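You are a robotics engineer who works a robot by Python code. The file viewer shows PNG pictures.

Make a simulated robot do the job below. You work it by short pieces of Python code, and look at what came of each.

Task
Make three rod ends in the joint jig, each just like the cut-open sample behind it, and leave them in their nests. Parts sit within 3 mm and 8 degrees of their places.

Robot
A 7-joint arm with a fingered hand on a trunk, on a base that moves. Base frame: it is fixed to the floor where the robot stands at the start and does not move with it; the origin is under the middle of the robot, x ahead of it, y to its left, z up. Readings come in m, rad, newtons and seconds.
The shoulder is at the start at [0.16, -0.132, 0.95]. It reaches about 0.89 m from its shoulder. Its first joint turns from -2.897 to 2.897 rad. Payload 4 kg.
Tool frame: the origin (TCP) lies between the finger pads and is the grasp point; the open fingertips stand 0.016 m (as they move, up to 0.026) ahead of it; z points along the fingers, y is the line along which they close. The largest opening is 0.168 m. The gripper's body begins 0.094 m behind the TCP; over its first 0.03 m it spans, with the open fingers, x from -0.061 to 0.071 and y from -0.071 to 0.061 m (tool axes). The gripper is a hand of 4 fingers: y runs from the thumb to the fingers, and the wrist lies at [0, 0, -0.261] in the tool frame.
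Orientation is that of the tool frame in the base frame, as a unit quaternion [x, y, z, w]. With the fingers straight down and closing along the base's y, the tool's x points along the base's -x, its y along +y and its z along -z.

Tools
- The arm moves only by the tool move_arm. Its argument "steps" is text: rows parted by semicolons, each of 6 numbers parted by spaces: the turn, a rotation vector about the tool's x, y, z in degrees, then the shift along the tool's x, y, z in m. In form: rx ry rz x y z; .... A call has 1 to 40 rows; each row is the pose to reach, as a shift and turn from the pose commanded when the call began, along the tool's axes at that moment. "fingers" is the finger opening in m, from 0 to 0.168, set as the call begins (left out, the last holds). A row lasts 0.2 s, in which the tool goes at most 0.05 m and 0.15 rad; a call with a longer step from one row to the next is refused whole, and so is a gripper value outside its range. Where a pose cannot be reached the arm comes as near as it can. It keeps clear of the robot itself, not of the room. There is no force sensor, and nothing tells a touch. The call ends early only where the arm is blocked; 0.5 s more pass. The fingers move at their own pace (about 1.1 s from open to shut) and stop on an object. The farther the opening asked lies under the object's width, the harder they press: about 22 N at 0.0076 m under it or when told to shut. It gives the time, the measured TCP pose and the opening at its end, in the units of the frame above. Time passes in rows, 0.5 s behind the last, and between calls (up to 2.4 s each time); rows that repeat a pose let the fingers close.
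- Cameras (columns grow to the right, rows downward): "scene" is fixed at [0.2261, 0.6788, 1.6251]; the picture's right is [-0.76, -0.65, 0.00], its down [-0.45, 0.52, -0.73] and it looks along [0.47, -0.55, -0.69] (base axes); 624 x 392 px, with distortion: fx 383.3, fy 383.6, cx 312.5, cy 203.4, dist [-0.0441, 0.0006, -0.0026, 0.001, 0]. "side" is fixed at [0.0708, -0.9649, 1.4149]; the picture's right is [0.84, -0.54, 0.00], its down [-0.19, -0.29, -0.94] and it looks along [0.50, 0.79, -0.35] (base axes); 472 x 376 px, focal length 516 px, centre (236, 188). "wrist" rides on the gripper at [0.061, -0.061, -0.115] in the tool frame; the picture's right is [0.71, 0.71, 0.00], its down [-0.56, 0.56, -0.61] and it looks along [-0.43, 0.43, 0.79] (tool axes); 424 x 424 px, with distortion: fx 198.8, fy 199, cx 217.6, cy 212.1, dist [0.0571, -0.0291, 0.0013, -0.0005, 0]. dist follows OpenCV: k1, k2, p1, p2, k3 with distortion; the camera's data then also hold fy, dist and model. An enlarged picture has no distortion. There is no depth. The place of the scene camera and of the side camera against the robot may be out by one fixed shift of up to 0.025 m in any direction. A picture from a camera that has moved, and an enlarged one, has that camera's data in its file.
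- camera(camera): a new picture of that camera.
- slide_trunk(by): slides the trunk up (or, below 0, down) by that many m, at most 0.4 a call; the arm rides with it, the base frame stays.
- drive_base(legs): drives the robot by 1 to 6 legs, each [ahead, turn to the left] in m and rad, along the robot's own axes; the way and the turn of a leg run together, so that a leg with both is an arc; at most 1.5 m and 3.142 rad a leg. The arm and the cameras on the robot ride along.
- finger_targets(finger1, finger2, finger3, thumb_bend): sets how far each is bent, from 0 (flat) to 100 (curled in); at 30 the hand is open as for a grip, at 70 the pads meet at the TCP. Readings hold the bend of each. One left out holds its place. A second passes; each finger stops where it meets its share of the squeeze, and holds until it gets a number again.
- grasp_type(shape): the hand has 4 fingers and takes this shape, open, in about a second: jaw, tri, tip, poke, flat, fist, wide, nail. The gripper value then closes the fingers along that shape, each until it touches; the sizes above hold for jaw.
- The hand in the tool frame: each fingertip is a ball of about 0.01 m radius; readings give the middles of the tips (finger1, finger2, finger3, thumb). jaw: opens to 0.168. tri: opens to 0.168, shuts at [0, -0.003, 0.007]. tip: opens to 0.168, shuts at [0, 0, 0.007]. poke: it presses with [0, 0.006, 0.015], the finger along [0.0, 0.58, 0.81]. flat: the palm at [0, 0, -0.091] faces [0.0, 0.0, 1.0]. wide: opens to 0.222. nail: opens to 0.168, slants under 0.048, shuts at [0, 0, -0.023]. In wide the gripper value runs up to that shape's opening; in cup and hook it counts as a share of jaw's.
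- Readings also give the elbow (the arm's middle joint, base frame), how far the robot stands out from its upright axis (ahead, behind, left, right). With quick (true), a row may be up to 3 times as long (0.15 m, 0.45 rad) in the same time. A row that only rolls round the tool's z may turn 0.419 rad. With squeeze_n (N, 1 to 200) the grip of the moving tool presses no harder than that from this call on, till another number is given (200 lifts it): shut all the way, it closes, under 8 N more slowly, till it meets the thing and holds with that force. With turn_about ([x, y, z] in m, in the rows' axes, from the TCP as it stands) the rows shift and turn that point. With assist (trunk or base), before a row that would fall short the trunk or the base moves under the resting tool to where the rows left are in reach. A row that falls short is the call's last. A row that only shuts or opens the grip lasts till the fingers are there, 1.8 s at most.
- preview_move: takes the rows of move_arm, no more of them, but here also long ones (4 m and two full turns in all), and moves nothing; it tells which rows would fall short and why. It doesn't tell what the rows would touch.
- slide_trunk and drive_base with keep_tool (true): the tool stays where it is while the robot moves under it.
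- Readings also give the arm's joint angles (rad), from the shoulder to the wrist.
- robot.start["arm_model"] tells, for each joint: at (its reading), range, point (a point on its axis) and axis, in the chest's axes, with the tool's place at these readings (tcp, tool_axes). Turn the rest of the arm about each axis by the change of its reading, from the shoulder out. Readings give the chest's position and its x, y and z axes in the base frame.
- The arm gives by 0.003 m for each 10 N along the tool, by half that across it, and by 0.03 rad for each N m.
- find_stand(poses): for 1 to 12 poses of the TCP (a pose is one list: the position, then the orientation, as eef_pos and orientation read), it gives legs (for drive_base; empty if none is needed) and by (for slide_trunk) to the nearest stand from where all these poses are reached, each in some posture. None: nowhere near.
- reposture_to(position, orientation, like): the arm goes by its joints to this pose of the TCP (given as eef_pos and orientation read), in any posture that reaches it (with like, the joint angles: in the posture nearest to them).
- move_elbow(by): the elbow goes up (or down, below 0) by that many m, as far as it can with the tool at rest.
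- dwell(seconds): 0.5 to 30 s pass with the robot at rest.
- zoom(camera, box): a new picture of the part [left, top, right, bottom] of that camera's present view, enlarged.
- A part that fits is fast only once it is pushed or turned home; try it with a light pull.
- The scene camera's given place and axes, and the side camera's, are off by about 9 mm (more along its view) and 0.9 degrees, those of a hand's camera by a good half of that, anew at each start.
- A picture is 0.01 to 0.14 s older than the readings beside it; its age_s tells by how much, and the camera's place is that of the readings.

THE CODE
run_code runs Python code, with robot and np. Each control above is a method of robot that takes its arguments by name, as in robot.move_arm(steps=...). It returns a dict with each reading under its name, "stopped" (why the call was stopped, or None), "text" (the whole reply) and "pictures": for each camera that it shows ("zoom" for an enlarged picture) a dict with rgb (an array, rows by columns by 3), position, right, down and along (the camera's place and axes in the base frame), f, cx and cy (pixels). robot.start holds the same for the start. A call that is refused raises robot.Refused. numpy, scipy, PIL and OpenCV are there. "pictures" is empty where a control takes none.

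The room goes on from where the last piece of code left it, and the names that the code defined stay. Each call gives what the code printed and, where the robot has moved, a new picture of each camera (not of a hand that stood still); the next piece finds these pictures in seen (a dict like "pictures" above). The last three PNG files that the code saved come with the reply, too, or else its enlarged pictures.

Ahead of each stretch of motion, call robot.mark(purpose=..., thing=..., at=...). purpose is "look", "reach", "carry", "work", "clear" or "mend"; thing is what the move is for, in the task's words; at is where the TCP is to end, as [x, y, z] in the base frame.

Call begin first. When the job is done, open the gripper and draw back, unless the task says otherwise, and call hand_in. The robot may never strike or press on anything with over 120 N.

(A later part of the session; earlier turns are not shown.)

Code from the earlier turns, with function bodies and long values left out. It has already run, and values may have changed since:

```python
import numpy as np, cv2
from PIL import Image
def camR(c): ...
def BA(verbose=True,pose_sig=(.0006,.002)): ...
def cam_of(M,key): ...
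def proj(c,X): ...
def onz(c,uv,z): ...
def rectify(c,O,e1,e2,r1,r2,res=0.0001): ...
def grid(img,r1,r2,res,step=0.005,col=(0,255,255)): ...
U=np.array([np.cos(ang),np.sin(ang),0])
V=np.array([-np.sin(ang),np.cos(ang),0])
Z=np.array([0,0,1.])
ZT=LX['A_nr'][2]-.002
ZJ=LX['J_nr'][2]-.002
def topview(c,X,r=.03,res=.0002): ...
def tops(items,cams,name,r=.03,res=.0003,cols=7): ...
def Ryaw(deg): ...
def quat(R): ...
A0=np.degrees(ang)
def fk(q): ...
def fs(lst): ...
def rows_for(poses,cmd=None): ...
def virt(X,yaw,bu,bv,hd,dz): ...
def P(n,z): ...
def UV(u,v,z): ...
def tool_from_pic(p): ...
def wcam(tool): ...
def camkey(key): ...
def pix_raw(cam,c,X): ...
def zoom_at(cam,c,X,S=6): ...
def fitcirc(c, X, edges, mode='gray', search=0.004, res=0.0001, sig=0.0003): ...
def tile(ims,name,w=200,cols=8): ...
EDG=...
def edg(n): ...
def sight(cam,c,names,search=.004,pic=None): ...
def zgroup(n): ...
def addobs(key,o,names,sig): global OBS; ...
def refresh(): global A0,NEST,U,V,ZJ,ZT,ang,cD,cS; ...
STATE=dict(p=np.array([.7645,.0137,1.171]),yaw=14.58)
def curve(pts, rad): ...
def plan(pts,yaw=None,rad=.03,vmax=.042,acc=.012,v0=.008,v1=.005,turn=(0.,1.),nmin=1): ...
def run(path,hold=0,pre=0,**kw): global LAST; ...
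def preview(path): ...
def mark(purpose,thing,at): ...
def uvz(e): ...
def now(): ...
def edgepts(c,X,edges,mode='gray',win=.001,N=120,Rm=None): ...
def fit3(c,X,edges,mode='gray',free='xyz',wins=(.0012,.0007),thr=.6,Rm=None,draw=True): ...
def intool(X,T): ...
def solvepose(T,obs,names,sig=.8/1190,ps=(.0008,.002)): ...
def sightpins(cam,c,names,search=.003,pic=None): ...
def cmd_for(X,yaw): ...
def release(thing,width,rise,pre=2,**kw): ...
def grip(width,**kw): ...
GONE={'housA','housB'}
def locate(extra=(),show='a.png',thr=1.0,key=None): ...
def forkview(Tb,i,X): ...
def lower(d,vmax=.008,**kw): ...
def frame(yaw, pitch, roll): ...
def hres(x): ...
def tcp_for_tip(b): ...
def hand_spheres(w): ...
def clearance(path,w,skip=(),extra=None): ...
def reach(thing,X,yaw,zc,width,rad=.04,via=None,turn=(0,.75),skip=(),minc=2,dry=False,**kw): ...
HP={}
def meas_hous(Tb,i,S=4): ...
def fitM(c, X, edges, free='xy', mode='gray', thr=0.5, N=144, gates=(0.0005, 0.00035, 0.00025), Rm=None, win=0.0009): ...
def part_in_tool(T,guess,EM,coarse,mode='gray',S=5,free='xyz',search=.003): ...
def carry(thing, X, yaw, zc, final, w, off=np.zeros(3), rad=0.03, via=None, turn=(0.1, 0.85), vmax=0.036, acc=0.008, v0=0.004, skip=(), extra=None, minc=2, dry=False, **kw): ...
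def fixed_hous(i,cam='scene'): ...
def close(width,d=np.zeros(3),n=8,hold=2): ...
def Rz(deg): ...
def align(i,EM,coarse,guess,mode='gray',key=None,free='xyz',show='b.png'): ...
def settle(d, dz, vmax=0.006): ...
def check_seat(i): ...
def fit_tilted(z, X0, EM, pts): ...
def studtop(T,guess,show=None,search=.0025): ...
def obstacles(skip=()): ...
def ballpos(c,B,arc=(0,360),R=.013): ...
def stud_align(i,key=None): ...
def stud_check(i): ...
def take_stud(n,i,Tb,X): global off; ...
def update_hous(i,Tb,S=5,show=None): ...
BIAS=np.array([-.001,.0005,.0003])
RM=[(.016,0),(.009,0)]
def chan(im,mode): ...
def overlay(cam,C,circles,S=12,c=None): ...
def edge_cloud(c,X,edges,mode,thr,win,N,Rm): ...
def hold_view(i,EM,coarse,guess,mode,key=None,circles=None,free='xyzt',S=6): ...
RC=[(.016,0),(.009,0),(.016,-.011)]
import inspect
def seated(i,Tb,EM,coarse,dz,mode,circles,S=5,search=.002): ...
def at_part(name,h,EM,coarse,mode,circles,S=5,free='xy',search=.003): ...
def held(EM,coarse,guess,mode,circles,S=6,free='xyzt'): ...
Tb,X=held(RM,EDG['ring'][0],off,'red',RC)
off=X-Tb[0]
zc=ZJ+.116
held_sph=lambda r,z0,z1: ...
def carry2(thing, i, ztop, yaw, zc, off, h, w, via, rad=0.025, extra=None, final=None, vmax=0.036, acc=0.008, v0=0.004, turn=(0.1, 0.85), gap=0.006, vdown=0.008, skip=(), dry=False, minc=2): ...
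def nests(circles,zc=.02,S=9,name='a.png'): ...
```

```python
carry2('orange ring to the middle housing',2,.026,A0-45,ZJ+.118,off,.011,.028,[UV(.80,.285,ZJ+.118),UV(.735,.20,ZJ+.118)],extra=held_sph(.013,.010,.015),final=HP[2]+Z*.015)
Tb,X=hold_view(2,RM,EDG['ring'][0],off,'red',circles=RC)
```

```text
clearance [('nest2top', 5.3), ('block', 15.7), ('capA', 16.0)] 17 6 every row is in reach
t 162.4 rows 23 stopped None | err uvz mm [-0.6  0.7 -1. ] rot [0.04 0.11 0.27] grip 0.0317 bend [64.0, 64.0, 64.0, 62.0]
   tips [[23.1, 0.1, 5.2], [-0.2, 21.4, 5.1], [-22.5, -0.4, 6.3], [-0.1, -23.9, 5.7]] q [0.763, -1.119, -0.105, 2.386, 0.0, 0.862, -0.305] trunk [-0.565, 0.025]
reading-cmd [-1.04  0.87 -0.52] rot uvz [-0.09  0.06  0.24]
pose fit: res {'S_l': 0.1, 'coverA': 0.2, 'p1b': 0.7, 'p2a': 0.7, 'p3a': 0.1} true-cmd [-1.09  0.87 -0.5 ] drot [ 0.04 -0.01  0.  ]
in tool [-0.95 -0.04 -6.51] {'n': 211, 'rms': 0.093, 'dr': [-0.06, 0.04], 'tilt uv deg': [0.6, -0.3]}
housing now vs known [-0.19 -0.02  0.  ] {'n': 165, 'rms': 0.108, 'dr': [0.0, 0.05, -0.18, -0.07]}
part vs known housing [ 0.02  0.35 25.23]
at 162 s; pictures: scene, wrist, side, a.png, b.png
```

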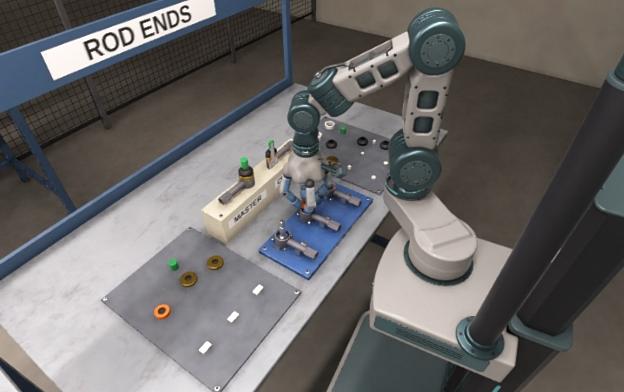

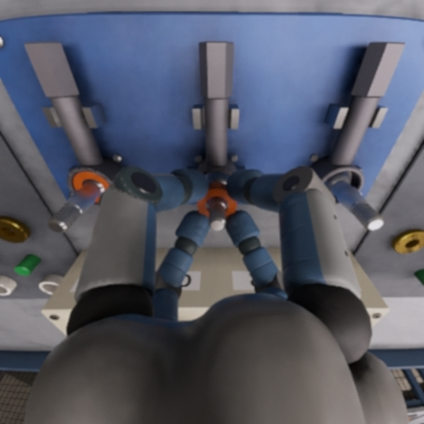

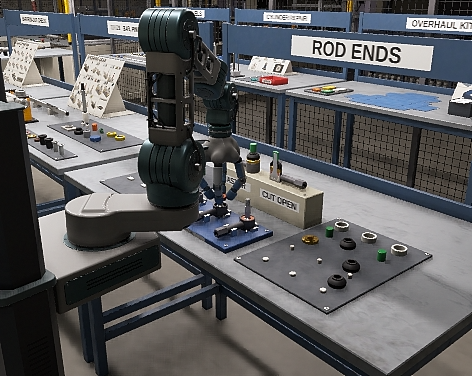

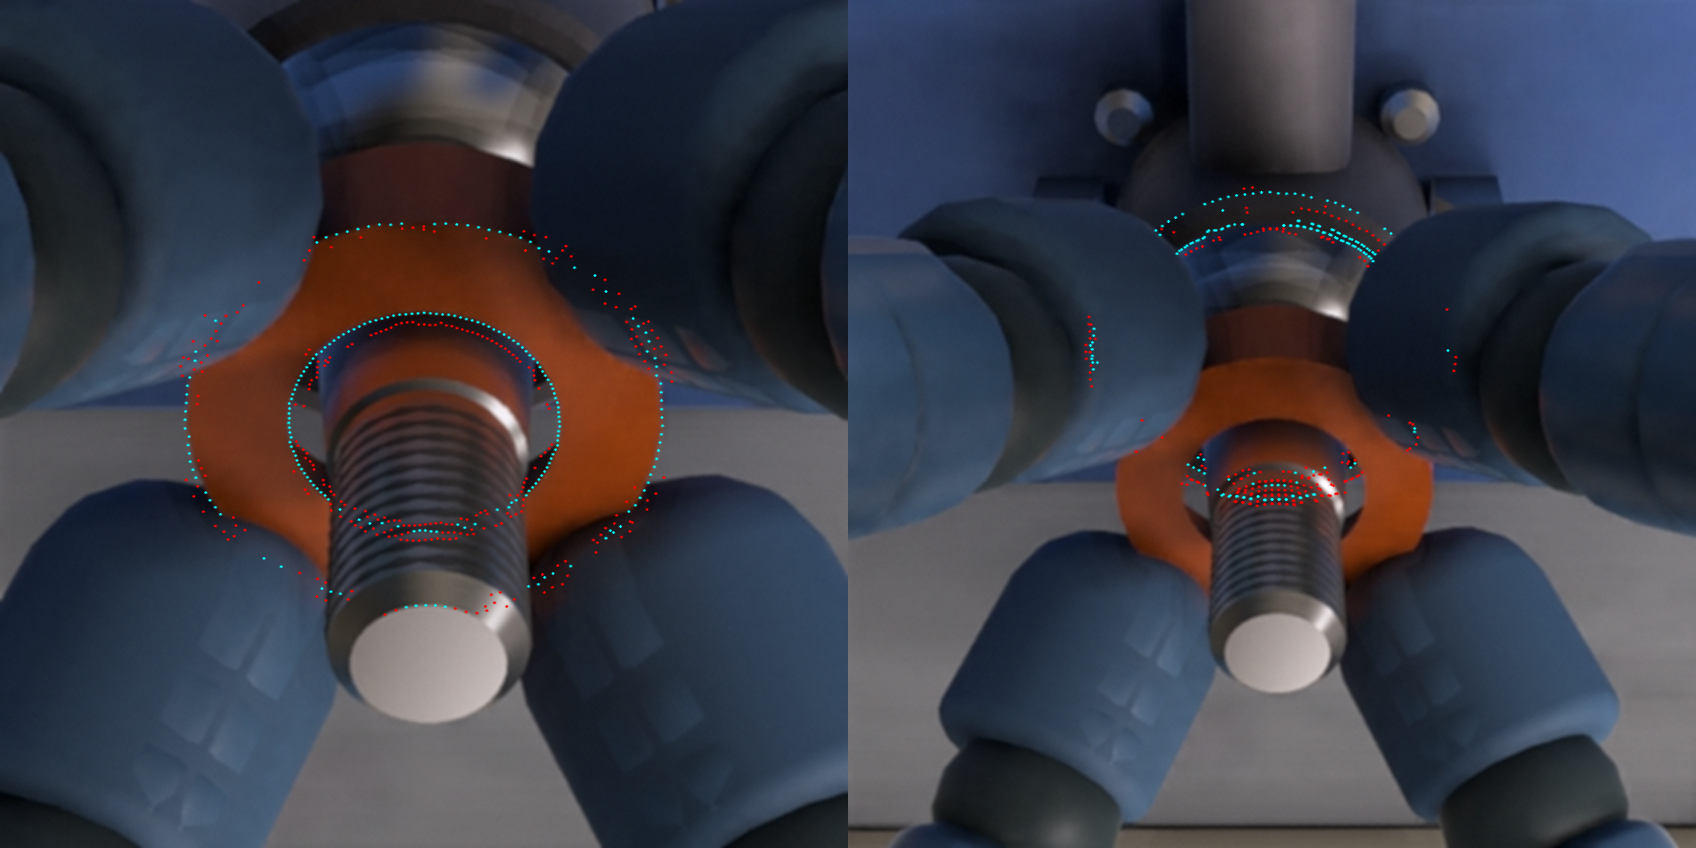

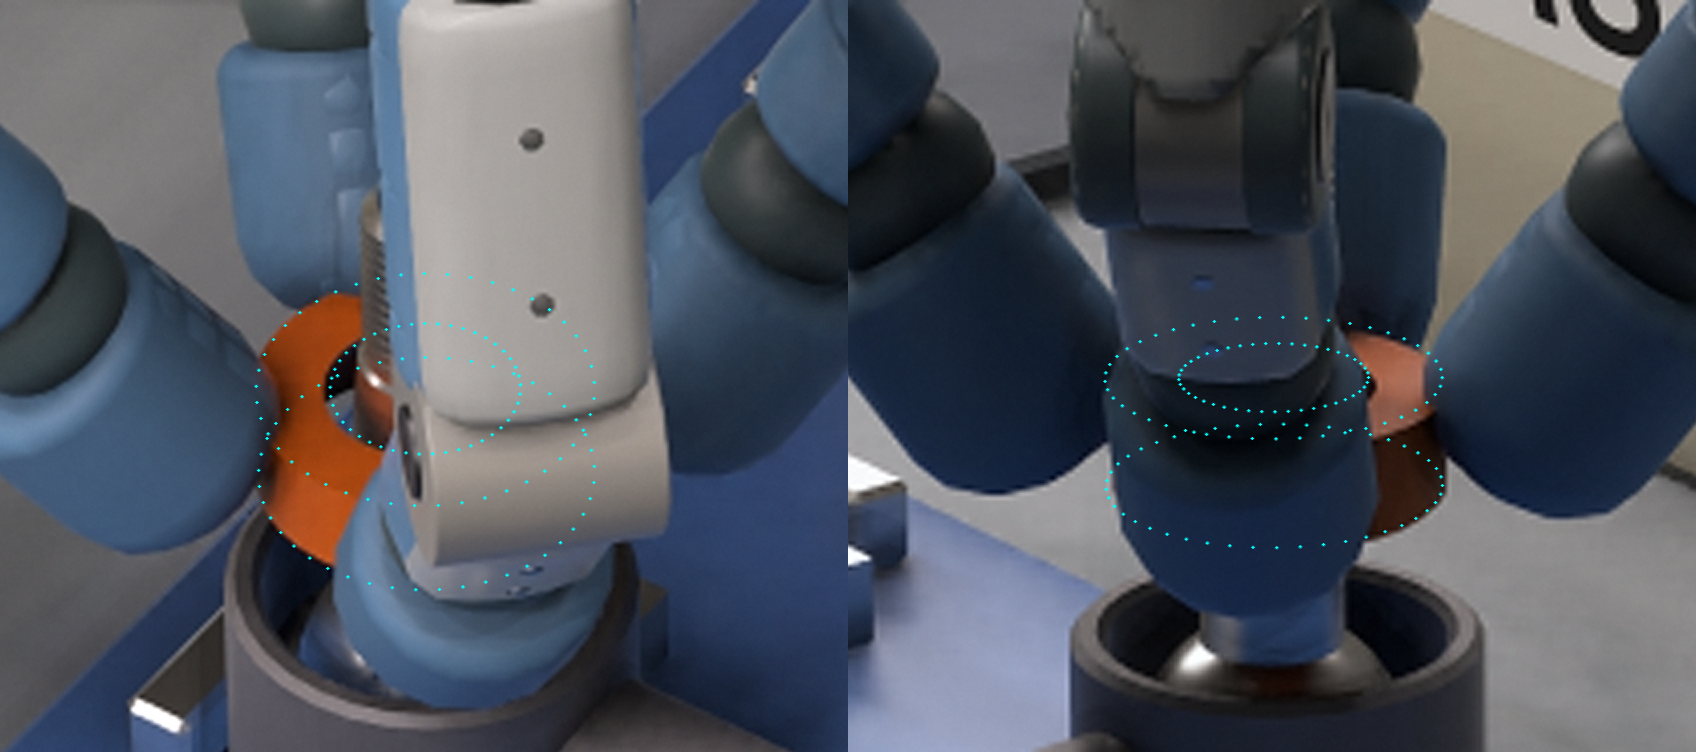

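```python
settle(-U*.0001-V*.0003,-.0176,vmax=.004)
Tb,X=hold_view(2,RM,EDG['ring'][0],off,'red',circles=RC)
```

```text
t 164.1 rows 6 stopped None | err uvz mm [-1.6  0.6  0.8] rot [-0.11  0.04  0.27] grip 0.0319 bend [64.0, 64.0, 64.0, 62.0]
   tips [[23.1, 0.1, 5.2], [-0.2, 21.4, 5.1], [-22.5, -0.4, 6.3], [-0.1, -23.9, 5.7]] q [0.761, -1.115, -0.065, 2.417, 0.0, 0.791, -0.307] trunk [-0.565, 0.025]
reading-cmd [-1.65  0.89 -0.18] rot uvz [-0.05  0.03  0.26]
pose fit: res {'S_l': 0.2, 'p1b': 0.5, 'p2a': 0.5, 'p3a': 0.2} true-cmd [-1.68  0.59 -0.06] drot [ 0.03  0.01 -0.01]
in tool [-0.8  -0.01 -6.83] {'n': 191, 'rms': 0.084, 'dr': [-0.02, 0.03], 'tilt uv deg': [0.2, -0.5]}
housing now vs known [ 0.23 -0.09  0.  ] {'n': 210, 'rms': 0.131, 'dr': [0.01, -0.0, -0.04, -0.04]}
part vs known housing [-0.53 -0.19  7.75]
at 164 s; pictures: scene, wrist, side, a.png, b.png
```

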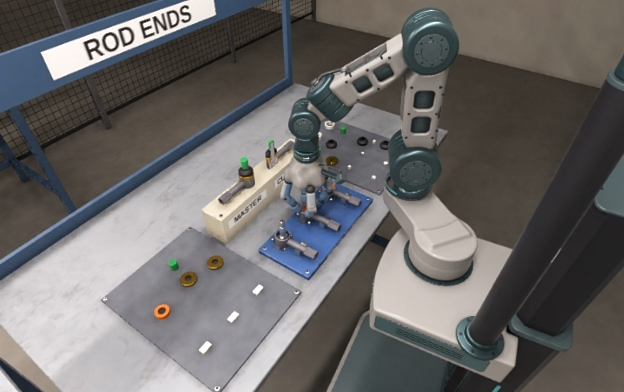

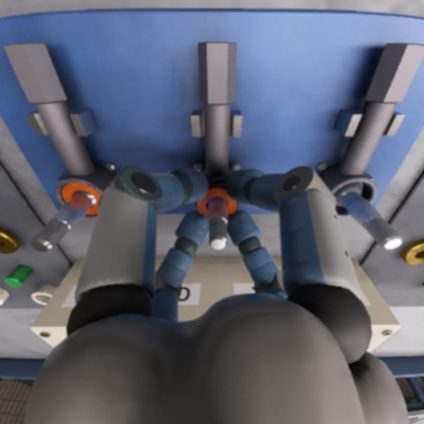

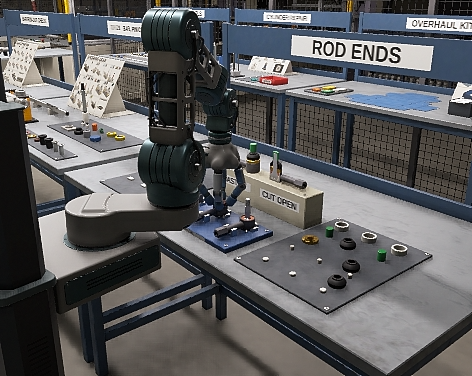

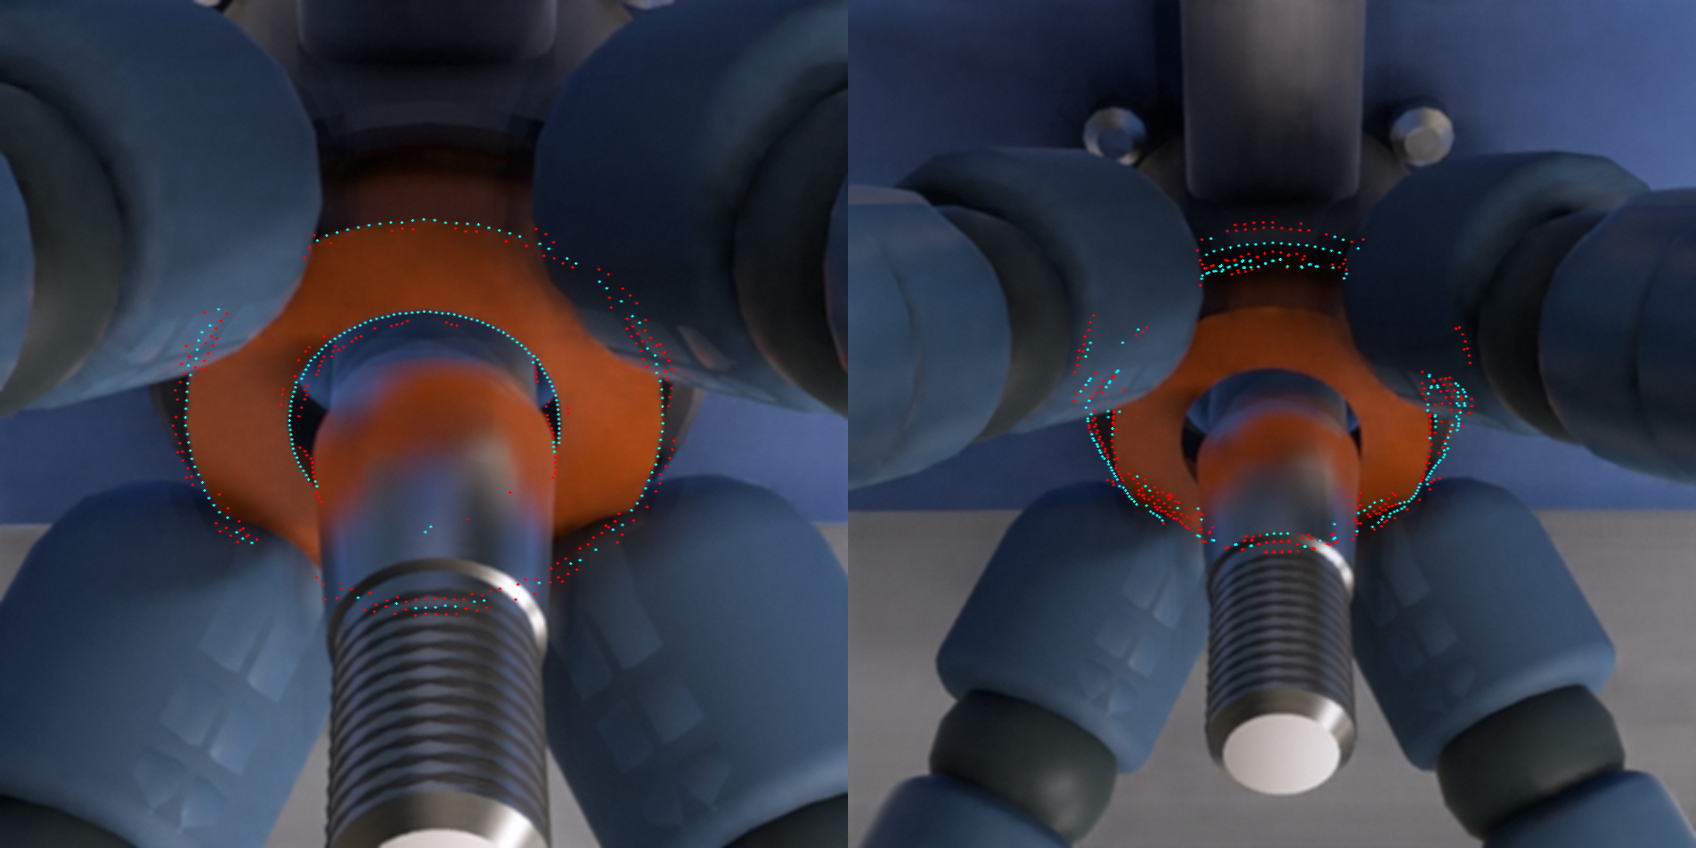

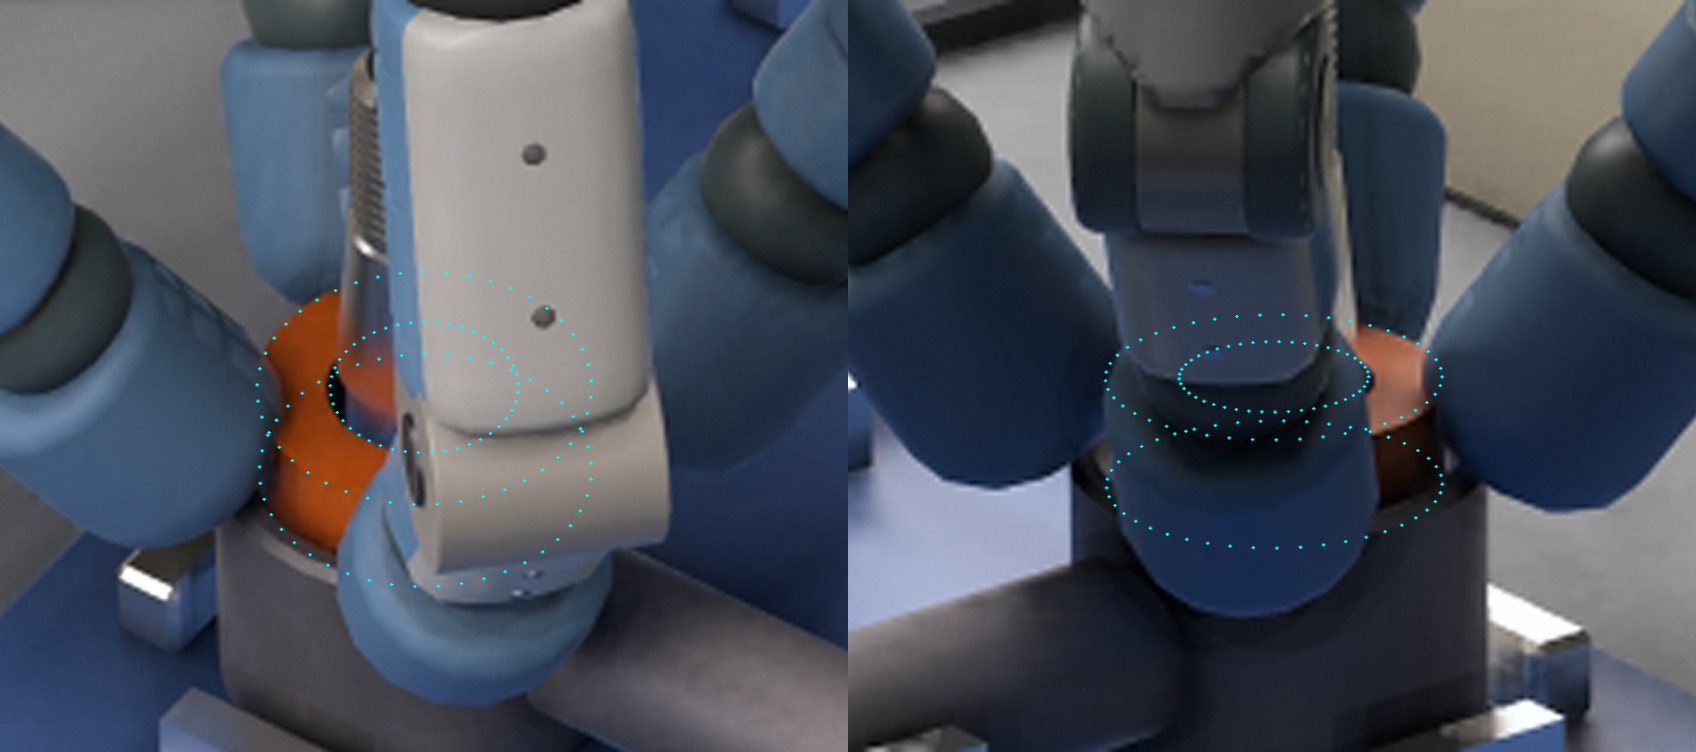

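```python
mark('clear','orange ring in the middle housing',STATE['p']+Z*.002)
run([(STATE['p']+U*.0002,STATE['yaw'])]*2+[(STATE['p']+Z*.002,STATE['yaw'])],fingers=.046)
Tb=locate(show=None)
seated(2,Tb,RM,EDG['ring'][0],-.002,'red',[(.009,0),(.0164,.002)])
```

```text
t 165.8 rows 3 stopped None | err uvz mm [-1.9 -0.4 -0.4] rot [-0.11  0.04  0.27] grip 0.0468 bend [59.0, 59.0, 59.0, 59.0]
   tips [[32.6, 0.8, 5.8], [-0.2, 31.9, 6.7], [-32.0, 0.1, 5.0], [0.8, -31.8, 6.4]] q [0.761, -1.114, -0.068, 2.416, 0.0, 0.798, -0.311] trunk [-0.565, 0.025]
reading-cmd [-1.41  0.98 -0.04] rot uvz [-0.06  0.07  0.29]
pose fit: res {'S_l': 0.1, 'p2a': 0.1} true-cmd [-1.22 -0.03 -0.41] drot [-0.01  0.01 -0.05]
part vs housing [ 0.26  0.31 -2.15] {'n': 219, 'rms': 0.099, 'dr': [-0.03, 0.08], 'tilt uv deg': [0.0, -0.0]}
at 166 s; pictures: scene, wrist, side, a.png, b.png
```

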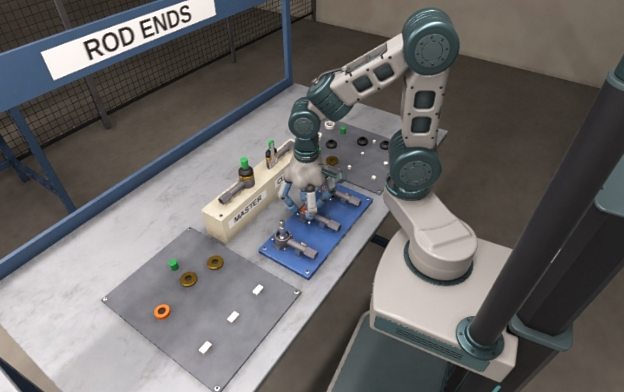

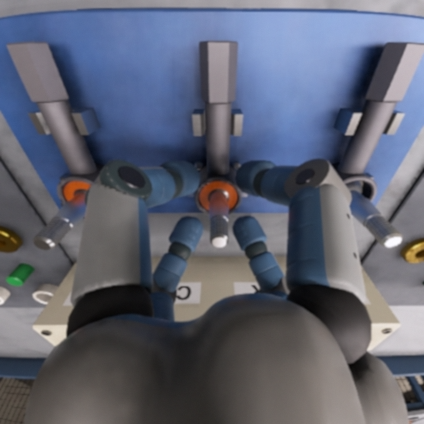

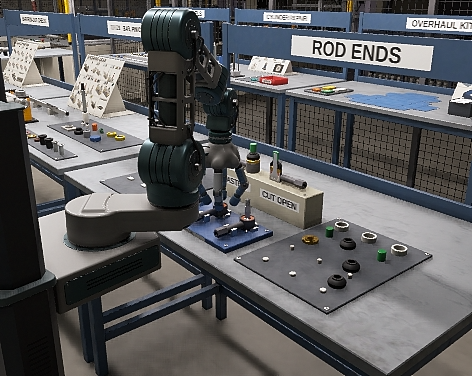

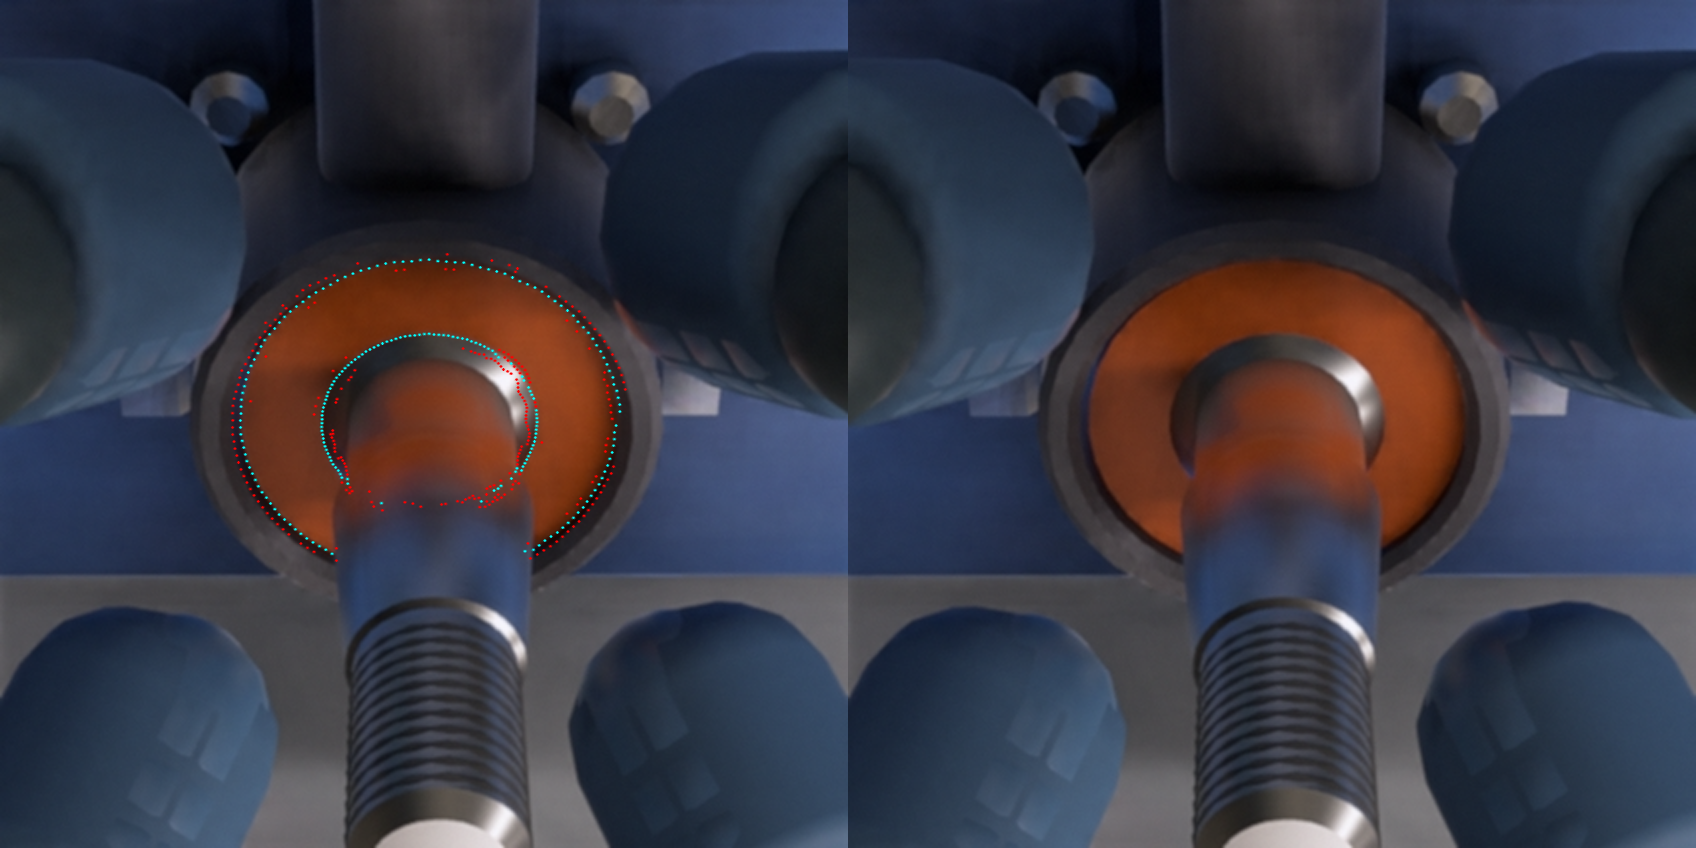

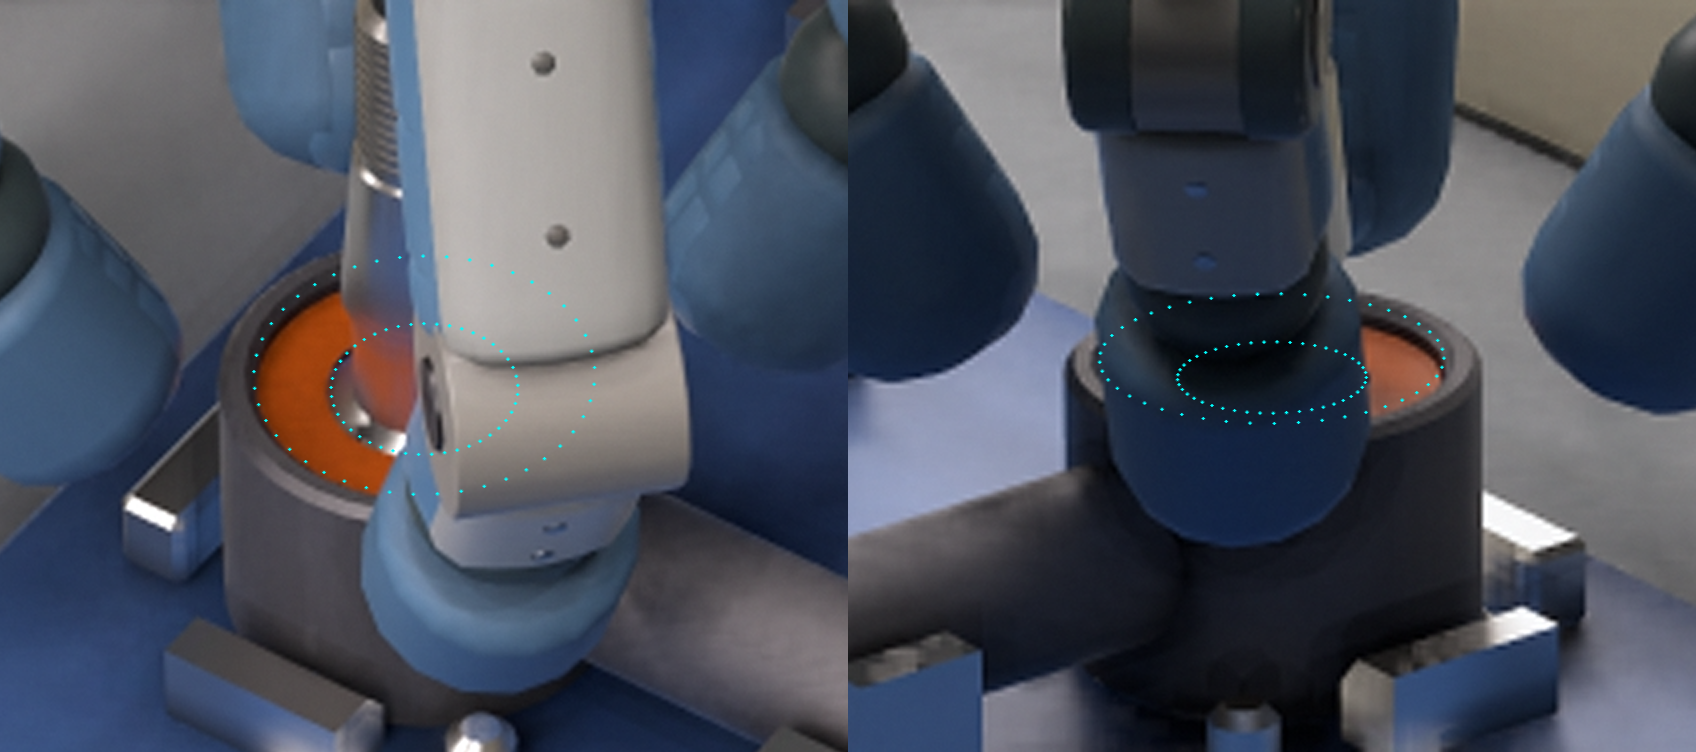

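```python
zc=ZJ+.114
reach('orange ring',P('ringB',ZT+.0176),A0-45,zc,.046,rad=.028,via=[UV(.735,.19,zc)],skip=['ringB','nest2'])
Tb,X=at_part('ringB',.011,RM,EDG['ring'][0],'red',RC)
```

```text
clearance [('shank2', 11.0), ('nest1top', 17.3), ('coverB', 34.6)] 17 every row is in reach
t 169.4 rows 17 stopped None | err uvz mm [-1.5  0.9  2.8] rot [-0.11  0.04  0.27] grip 0.0454 bend [59.0, 59.0, 59.0, 60.0]
   tips [[32.6, 0.8, 5.8], [-0.2, 31.9, 6.7], [-32.0, 0.1, 5.0], [0.8, -31.8, 6.4]] q [-0.101, -0.71, 0.852, 1.166, -0.002, 1.127, 0.152] trunk [-0.565, 0.025]
reading-cmd [-0.93  1.54  0.87] rot uvz [-0.04  0.1   0.27]
pose fit: res {'A_fl': 0.2, 'ringB': 0.1} true-cmd [-1.31  0.78  2.08] drot [ 0.01 -0.02  0.01]
part vs known [0.01 0.01 0.  ] {'n': 286, 'rms': 0.041, 'dr': [-0.03, -0.0]} | in tool [ 0.12 -0.17 -8.38] | part - TCP uvz [ 0.12 -0.17 -8.38] TCP over tray 19.4
at 169 s; pictures: scene, wrist, side, a.png, b.png
```

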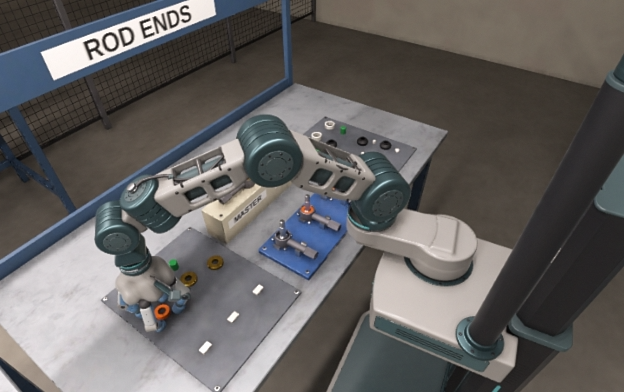

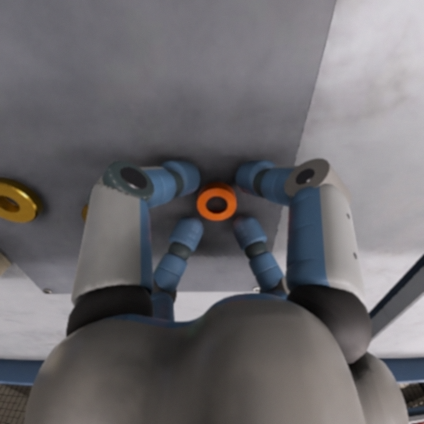

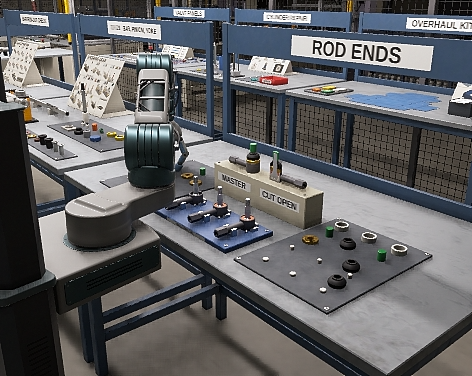

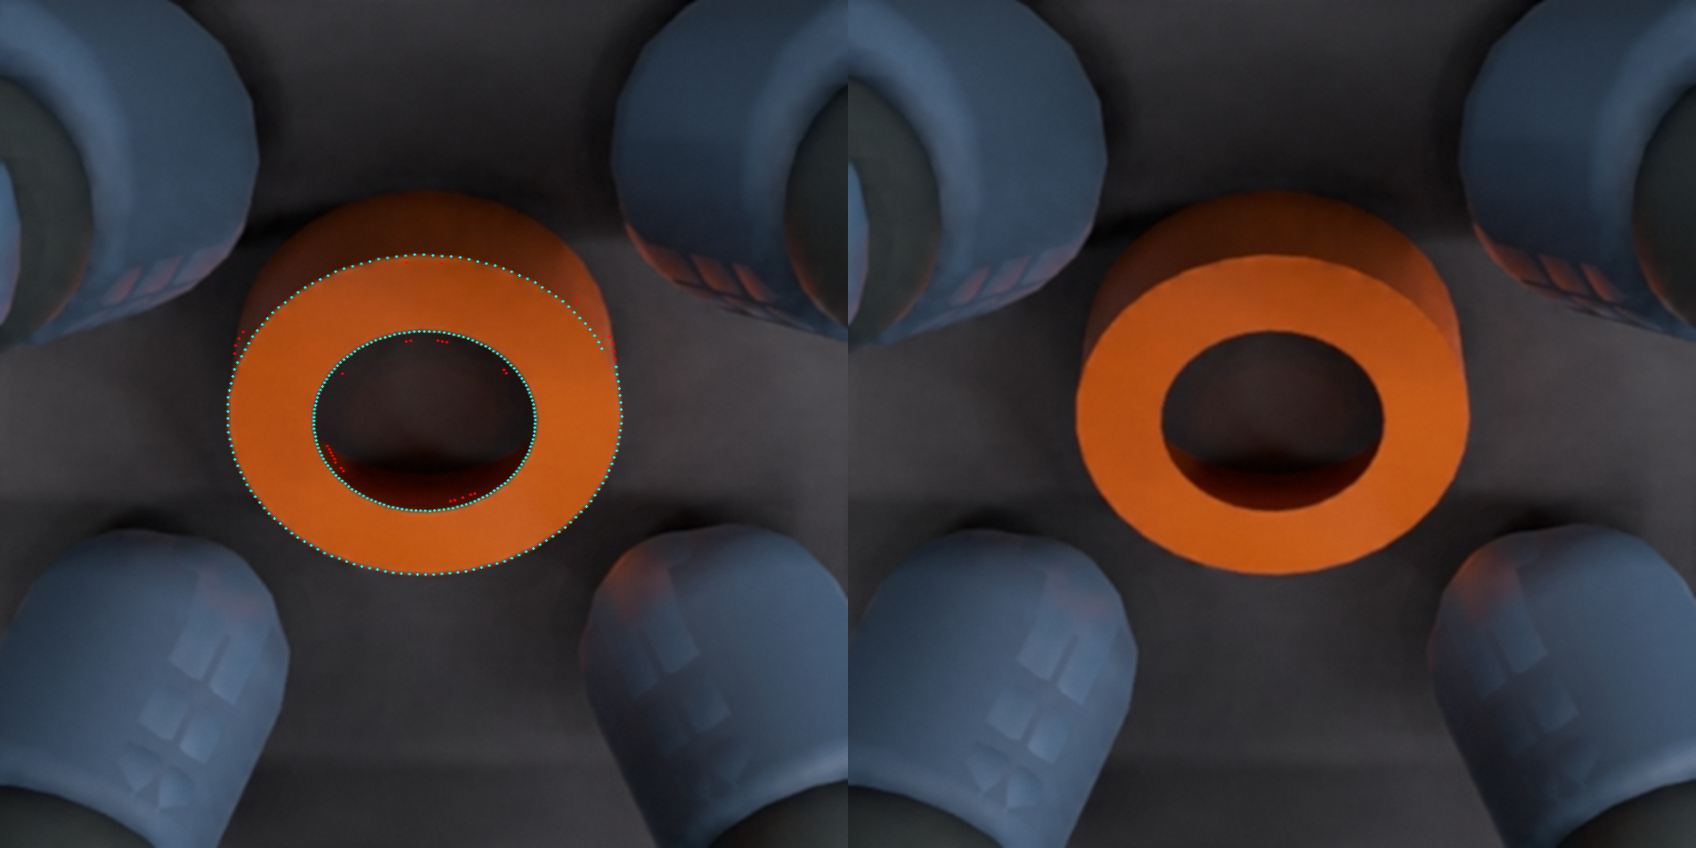

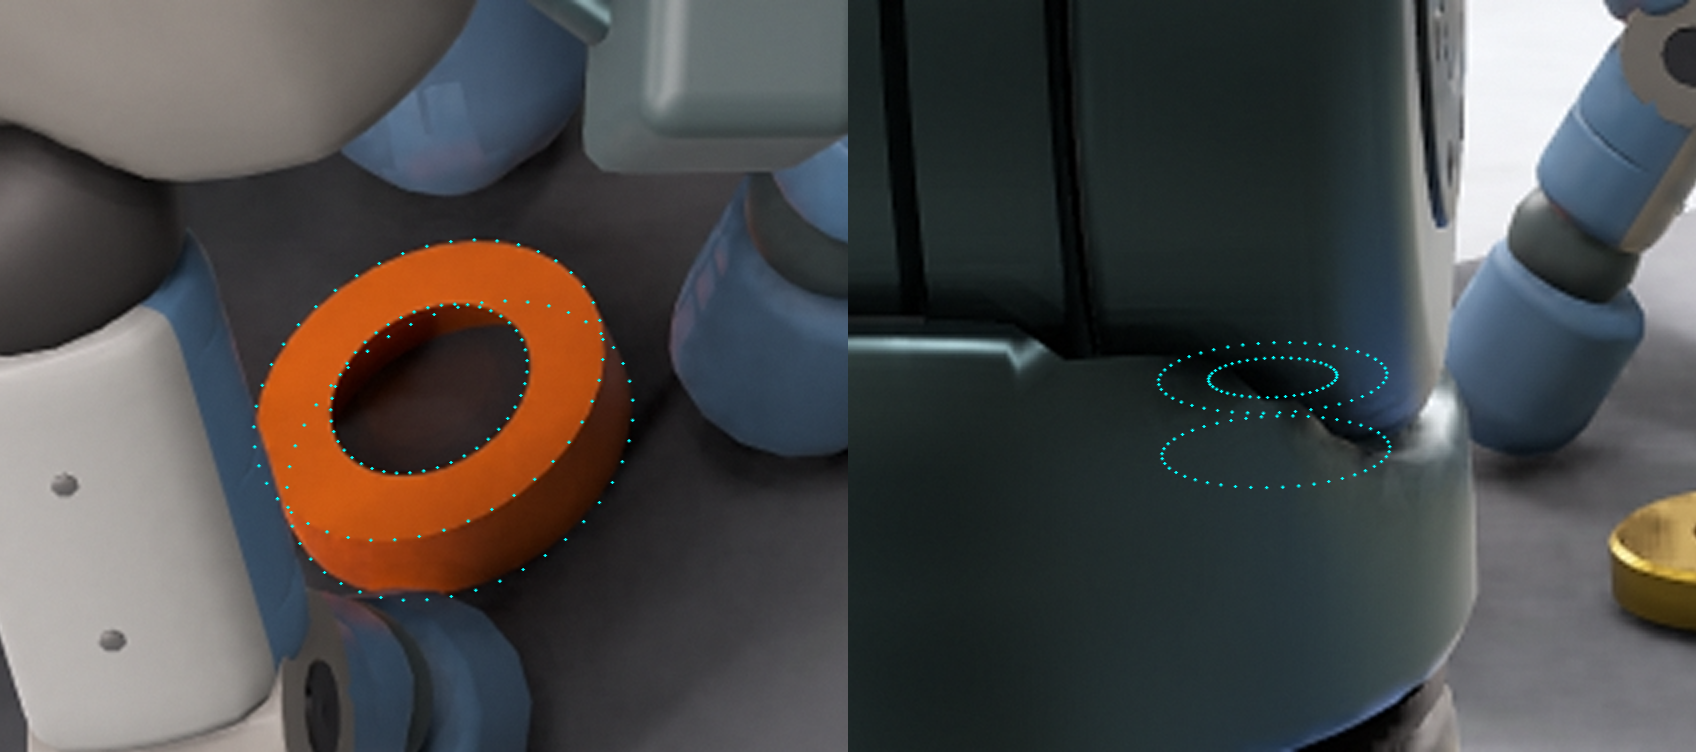

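```python
close(.022,U*.0004-Z*.0008,n=5,hold=3)
GONE.add('ringB')
mark('carry','orange ring to the left housing',HP[1]+Z*.015)
run(plan([STATE['p']+Z*.014],vmax=.008,acc=.004,v0=.003,v1=.006))
Tb,X=held(RM,EDG['ring'][0],off,'red',RC)
```

```text
t 170.5 rows 4 stopped None | err uvz mm [-0.6 -0.5  2.6] rot [ 0.29 -0.22  0.27] grip 0.0278 bend [63.0, 63.0, 64.0, 64.0]
   tips [[23.4, 0.2, 5.5], [0.3, 23.7, 7.1], [-23.0, 0.3, 6.3], [0.2, -21.8, 7.4]] q [-0.098, -0.712, 0.85, 1.169, 0.0, 1.121, 0.15] trunk [-0.565, 0.025]
t 171.5 rows 3 stopped None | err uvz mm [-1.3  0.9  0. ] rot [-0.07  0.15  0.27] grip 0.0276 bend [63.0, 63.0, 64.0, 64.0]
   tips [[23.4, 0.2, 5.5], [0.3, 23.7, 7.1], [-23.0, 0.3, 6.3], [0.2, -21.8, 7.4]] q [-0.106, -0.702, 0.833, 1.157, -0.003, 1.154, 0.148] trunk [-0.565, 0.025]
reading-cmd [-1.57 -0.07 -1.52] rot uvz [-0.07  0.22  0.25]
pose fit: res {'coverA': 0.1} true-cmd [-0.67  0.47 -0.39] drot [-0.02 -0.01  0.04]
in tool [ 0.17  1.1  -7.23] {'n': 259, 'rms': 0.078, 'dr': [-0.05, 0.04], 'tilt uv deg': [0.9, 0.5]}
part over tray 22.9
at 172 s; pictures: scene, wrist, side, a.png, b.png
```

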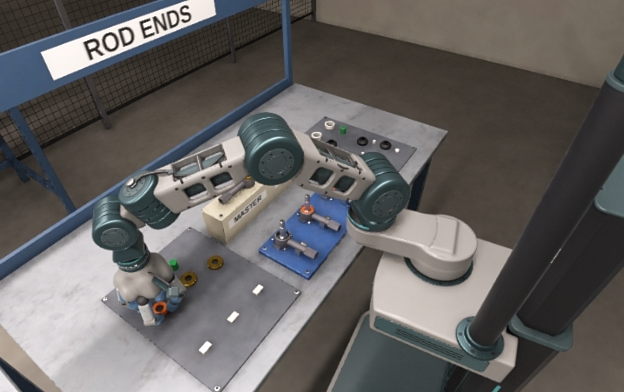

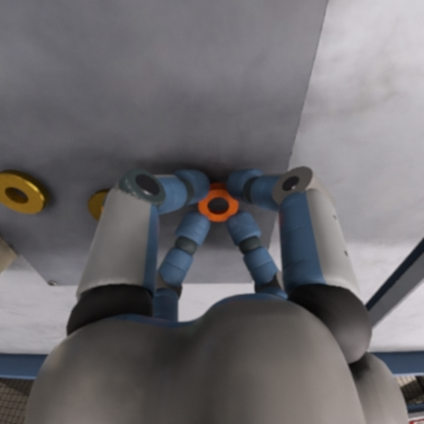

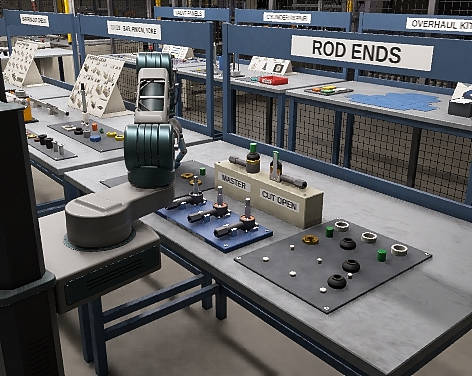

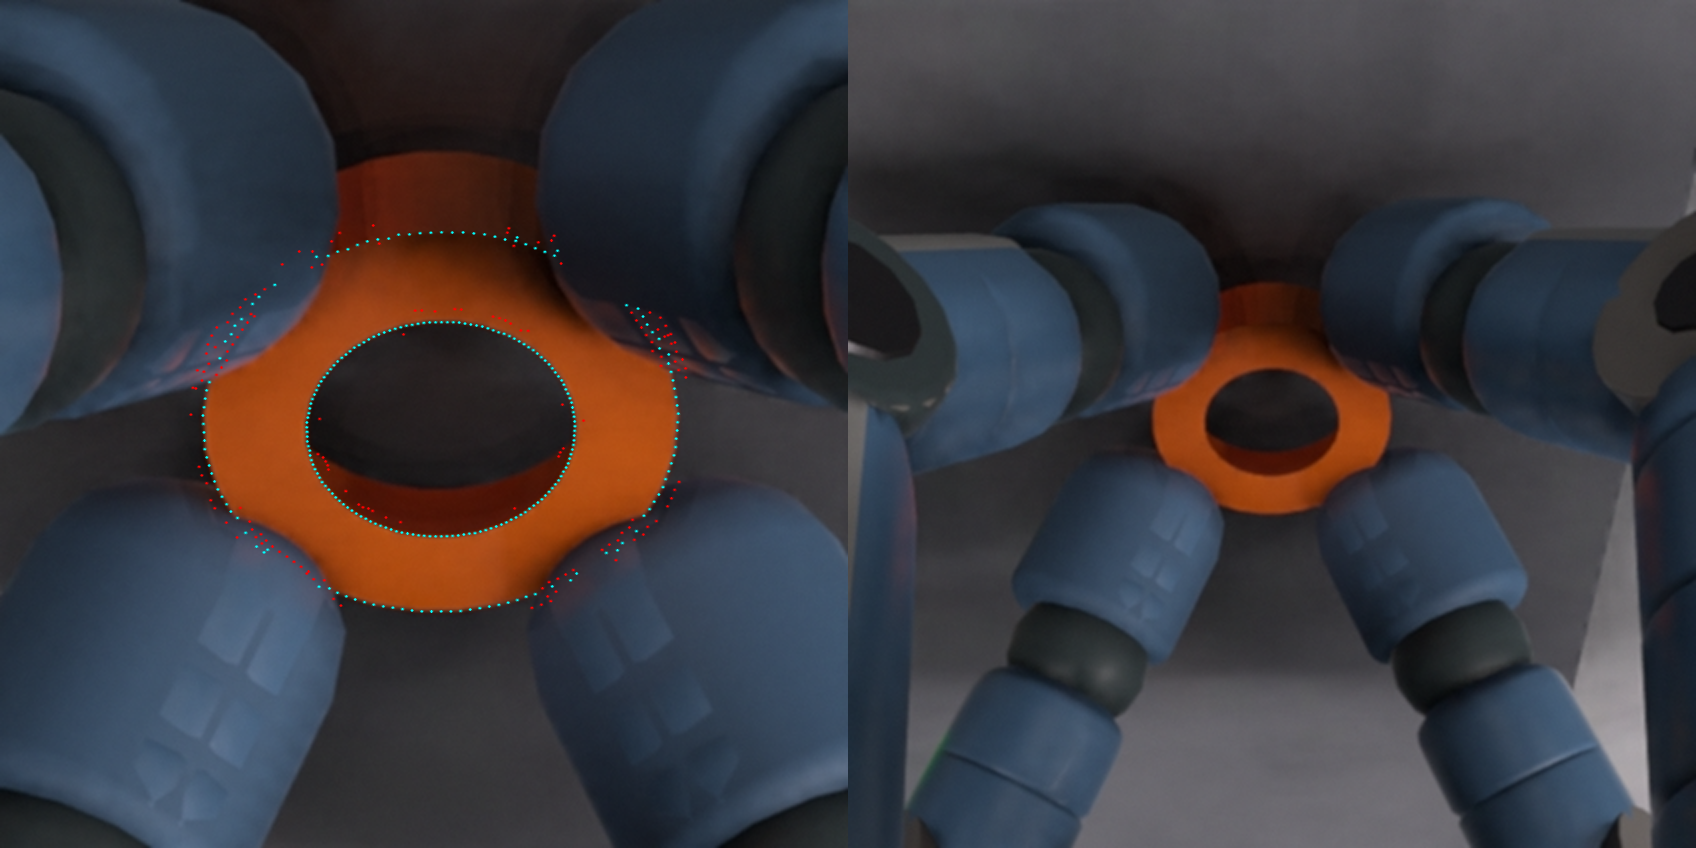

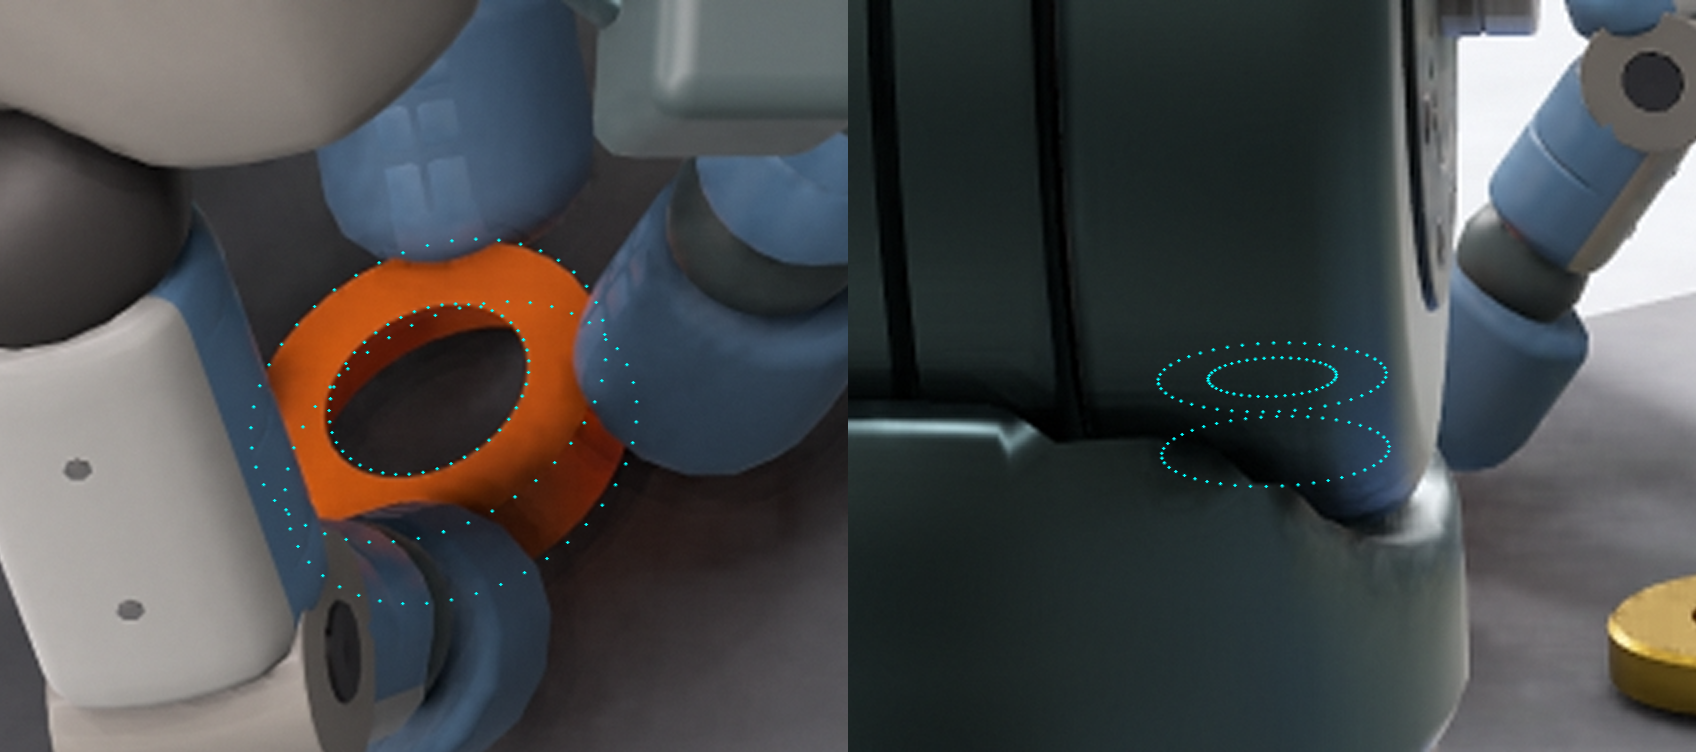

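```python
off=X-Tb[0]
carry2('orange ring to the left housing',1,.024,A0-45,ZJ+.118,off,.011,.028,[],rad=.04,extra=held_sph(.013,.010,.015),final=HP[1]+Z*.015)
Tb,X=hold_view(1,RM,EDG['ring'][0],off,'red',circles=RC)
```

```text
clearance [('nest1top', 6.1), ('nest1', 28.9), ('coverB', 43.9)] 15 7 every row is in reach
t 176.2 rows 22 stopped None | err uvz mm [-1.   0.3 -0.1] rot [-0.07  0.15  0.27] grip 0.0275 bend [63.0, 63.0, 64.0, 64.0]
   tips [[23.6, 0.3, 6.8], [0.3, 23.7, 7.1], [-23.0, 0.3, 6.3], [0.2, -21.8, 7.4]] q [0.555, -1.196, 0.009, 2.269, -0.002, 0.866, -0.019] trunk [-0.565, 0.025]
reading-cmd [-0.66  0.54 -0.14] rot uvz [-0.04  0.07  0.27]
pose fit: res {'A_nr': 0.1, 'J_nl': 0.1, 'coverB': 0.1, 'p1a': 0.3, 'p2a': 0.4} true-cmd [-1.23  0.26  0.05] drot [ 0.02  0.01 -0.05]
in tool [ 0.11  1.13 -7.15] {'n': 205, 'rms': 0.088, 'dr': [-0.06, 0.04], 'tilt uv deg': [0.3, 0.6]}
housing now vs known [-0.16  0.09  0.  ] {'n': 178, 'rms': 0.107, 'dr': [0.01, 0.05, -0.09, 0.01]}
part vs known housing [-0.3  -0.22 23.83]
at 176 s; pictures: scene, wrist, side, a.png, b.png
```

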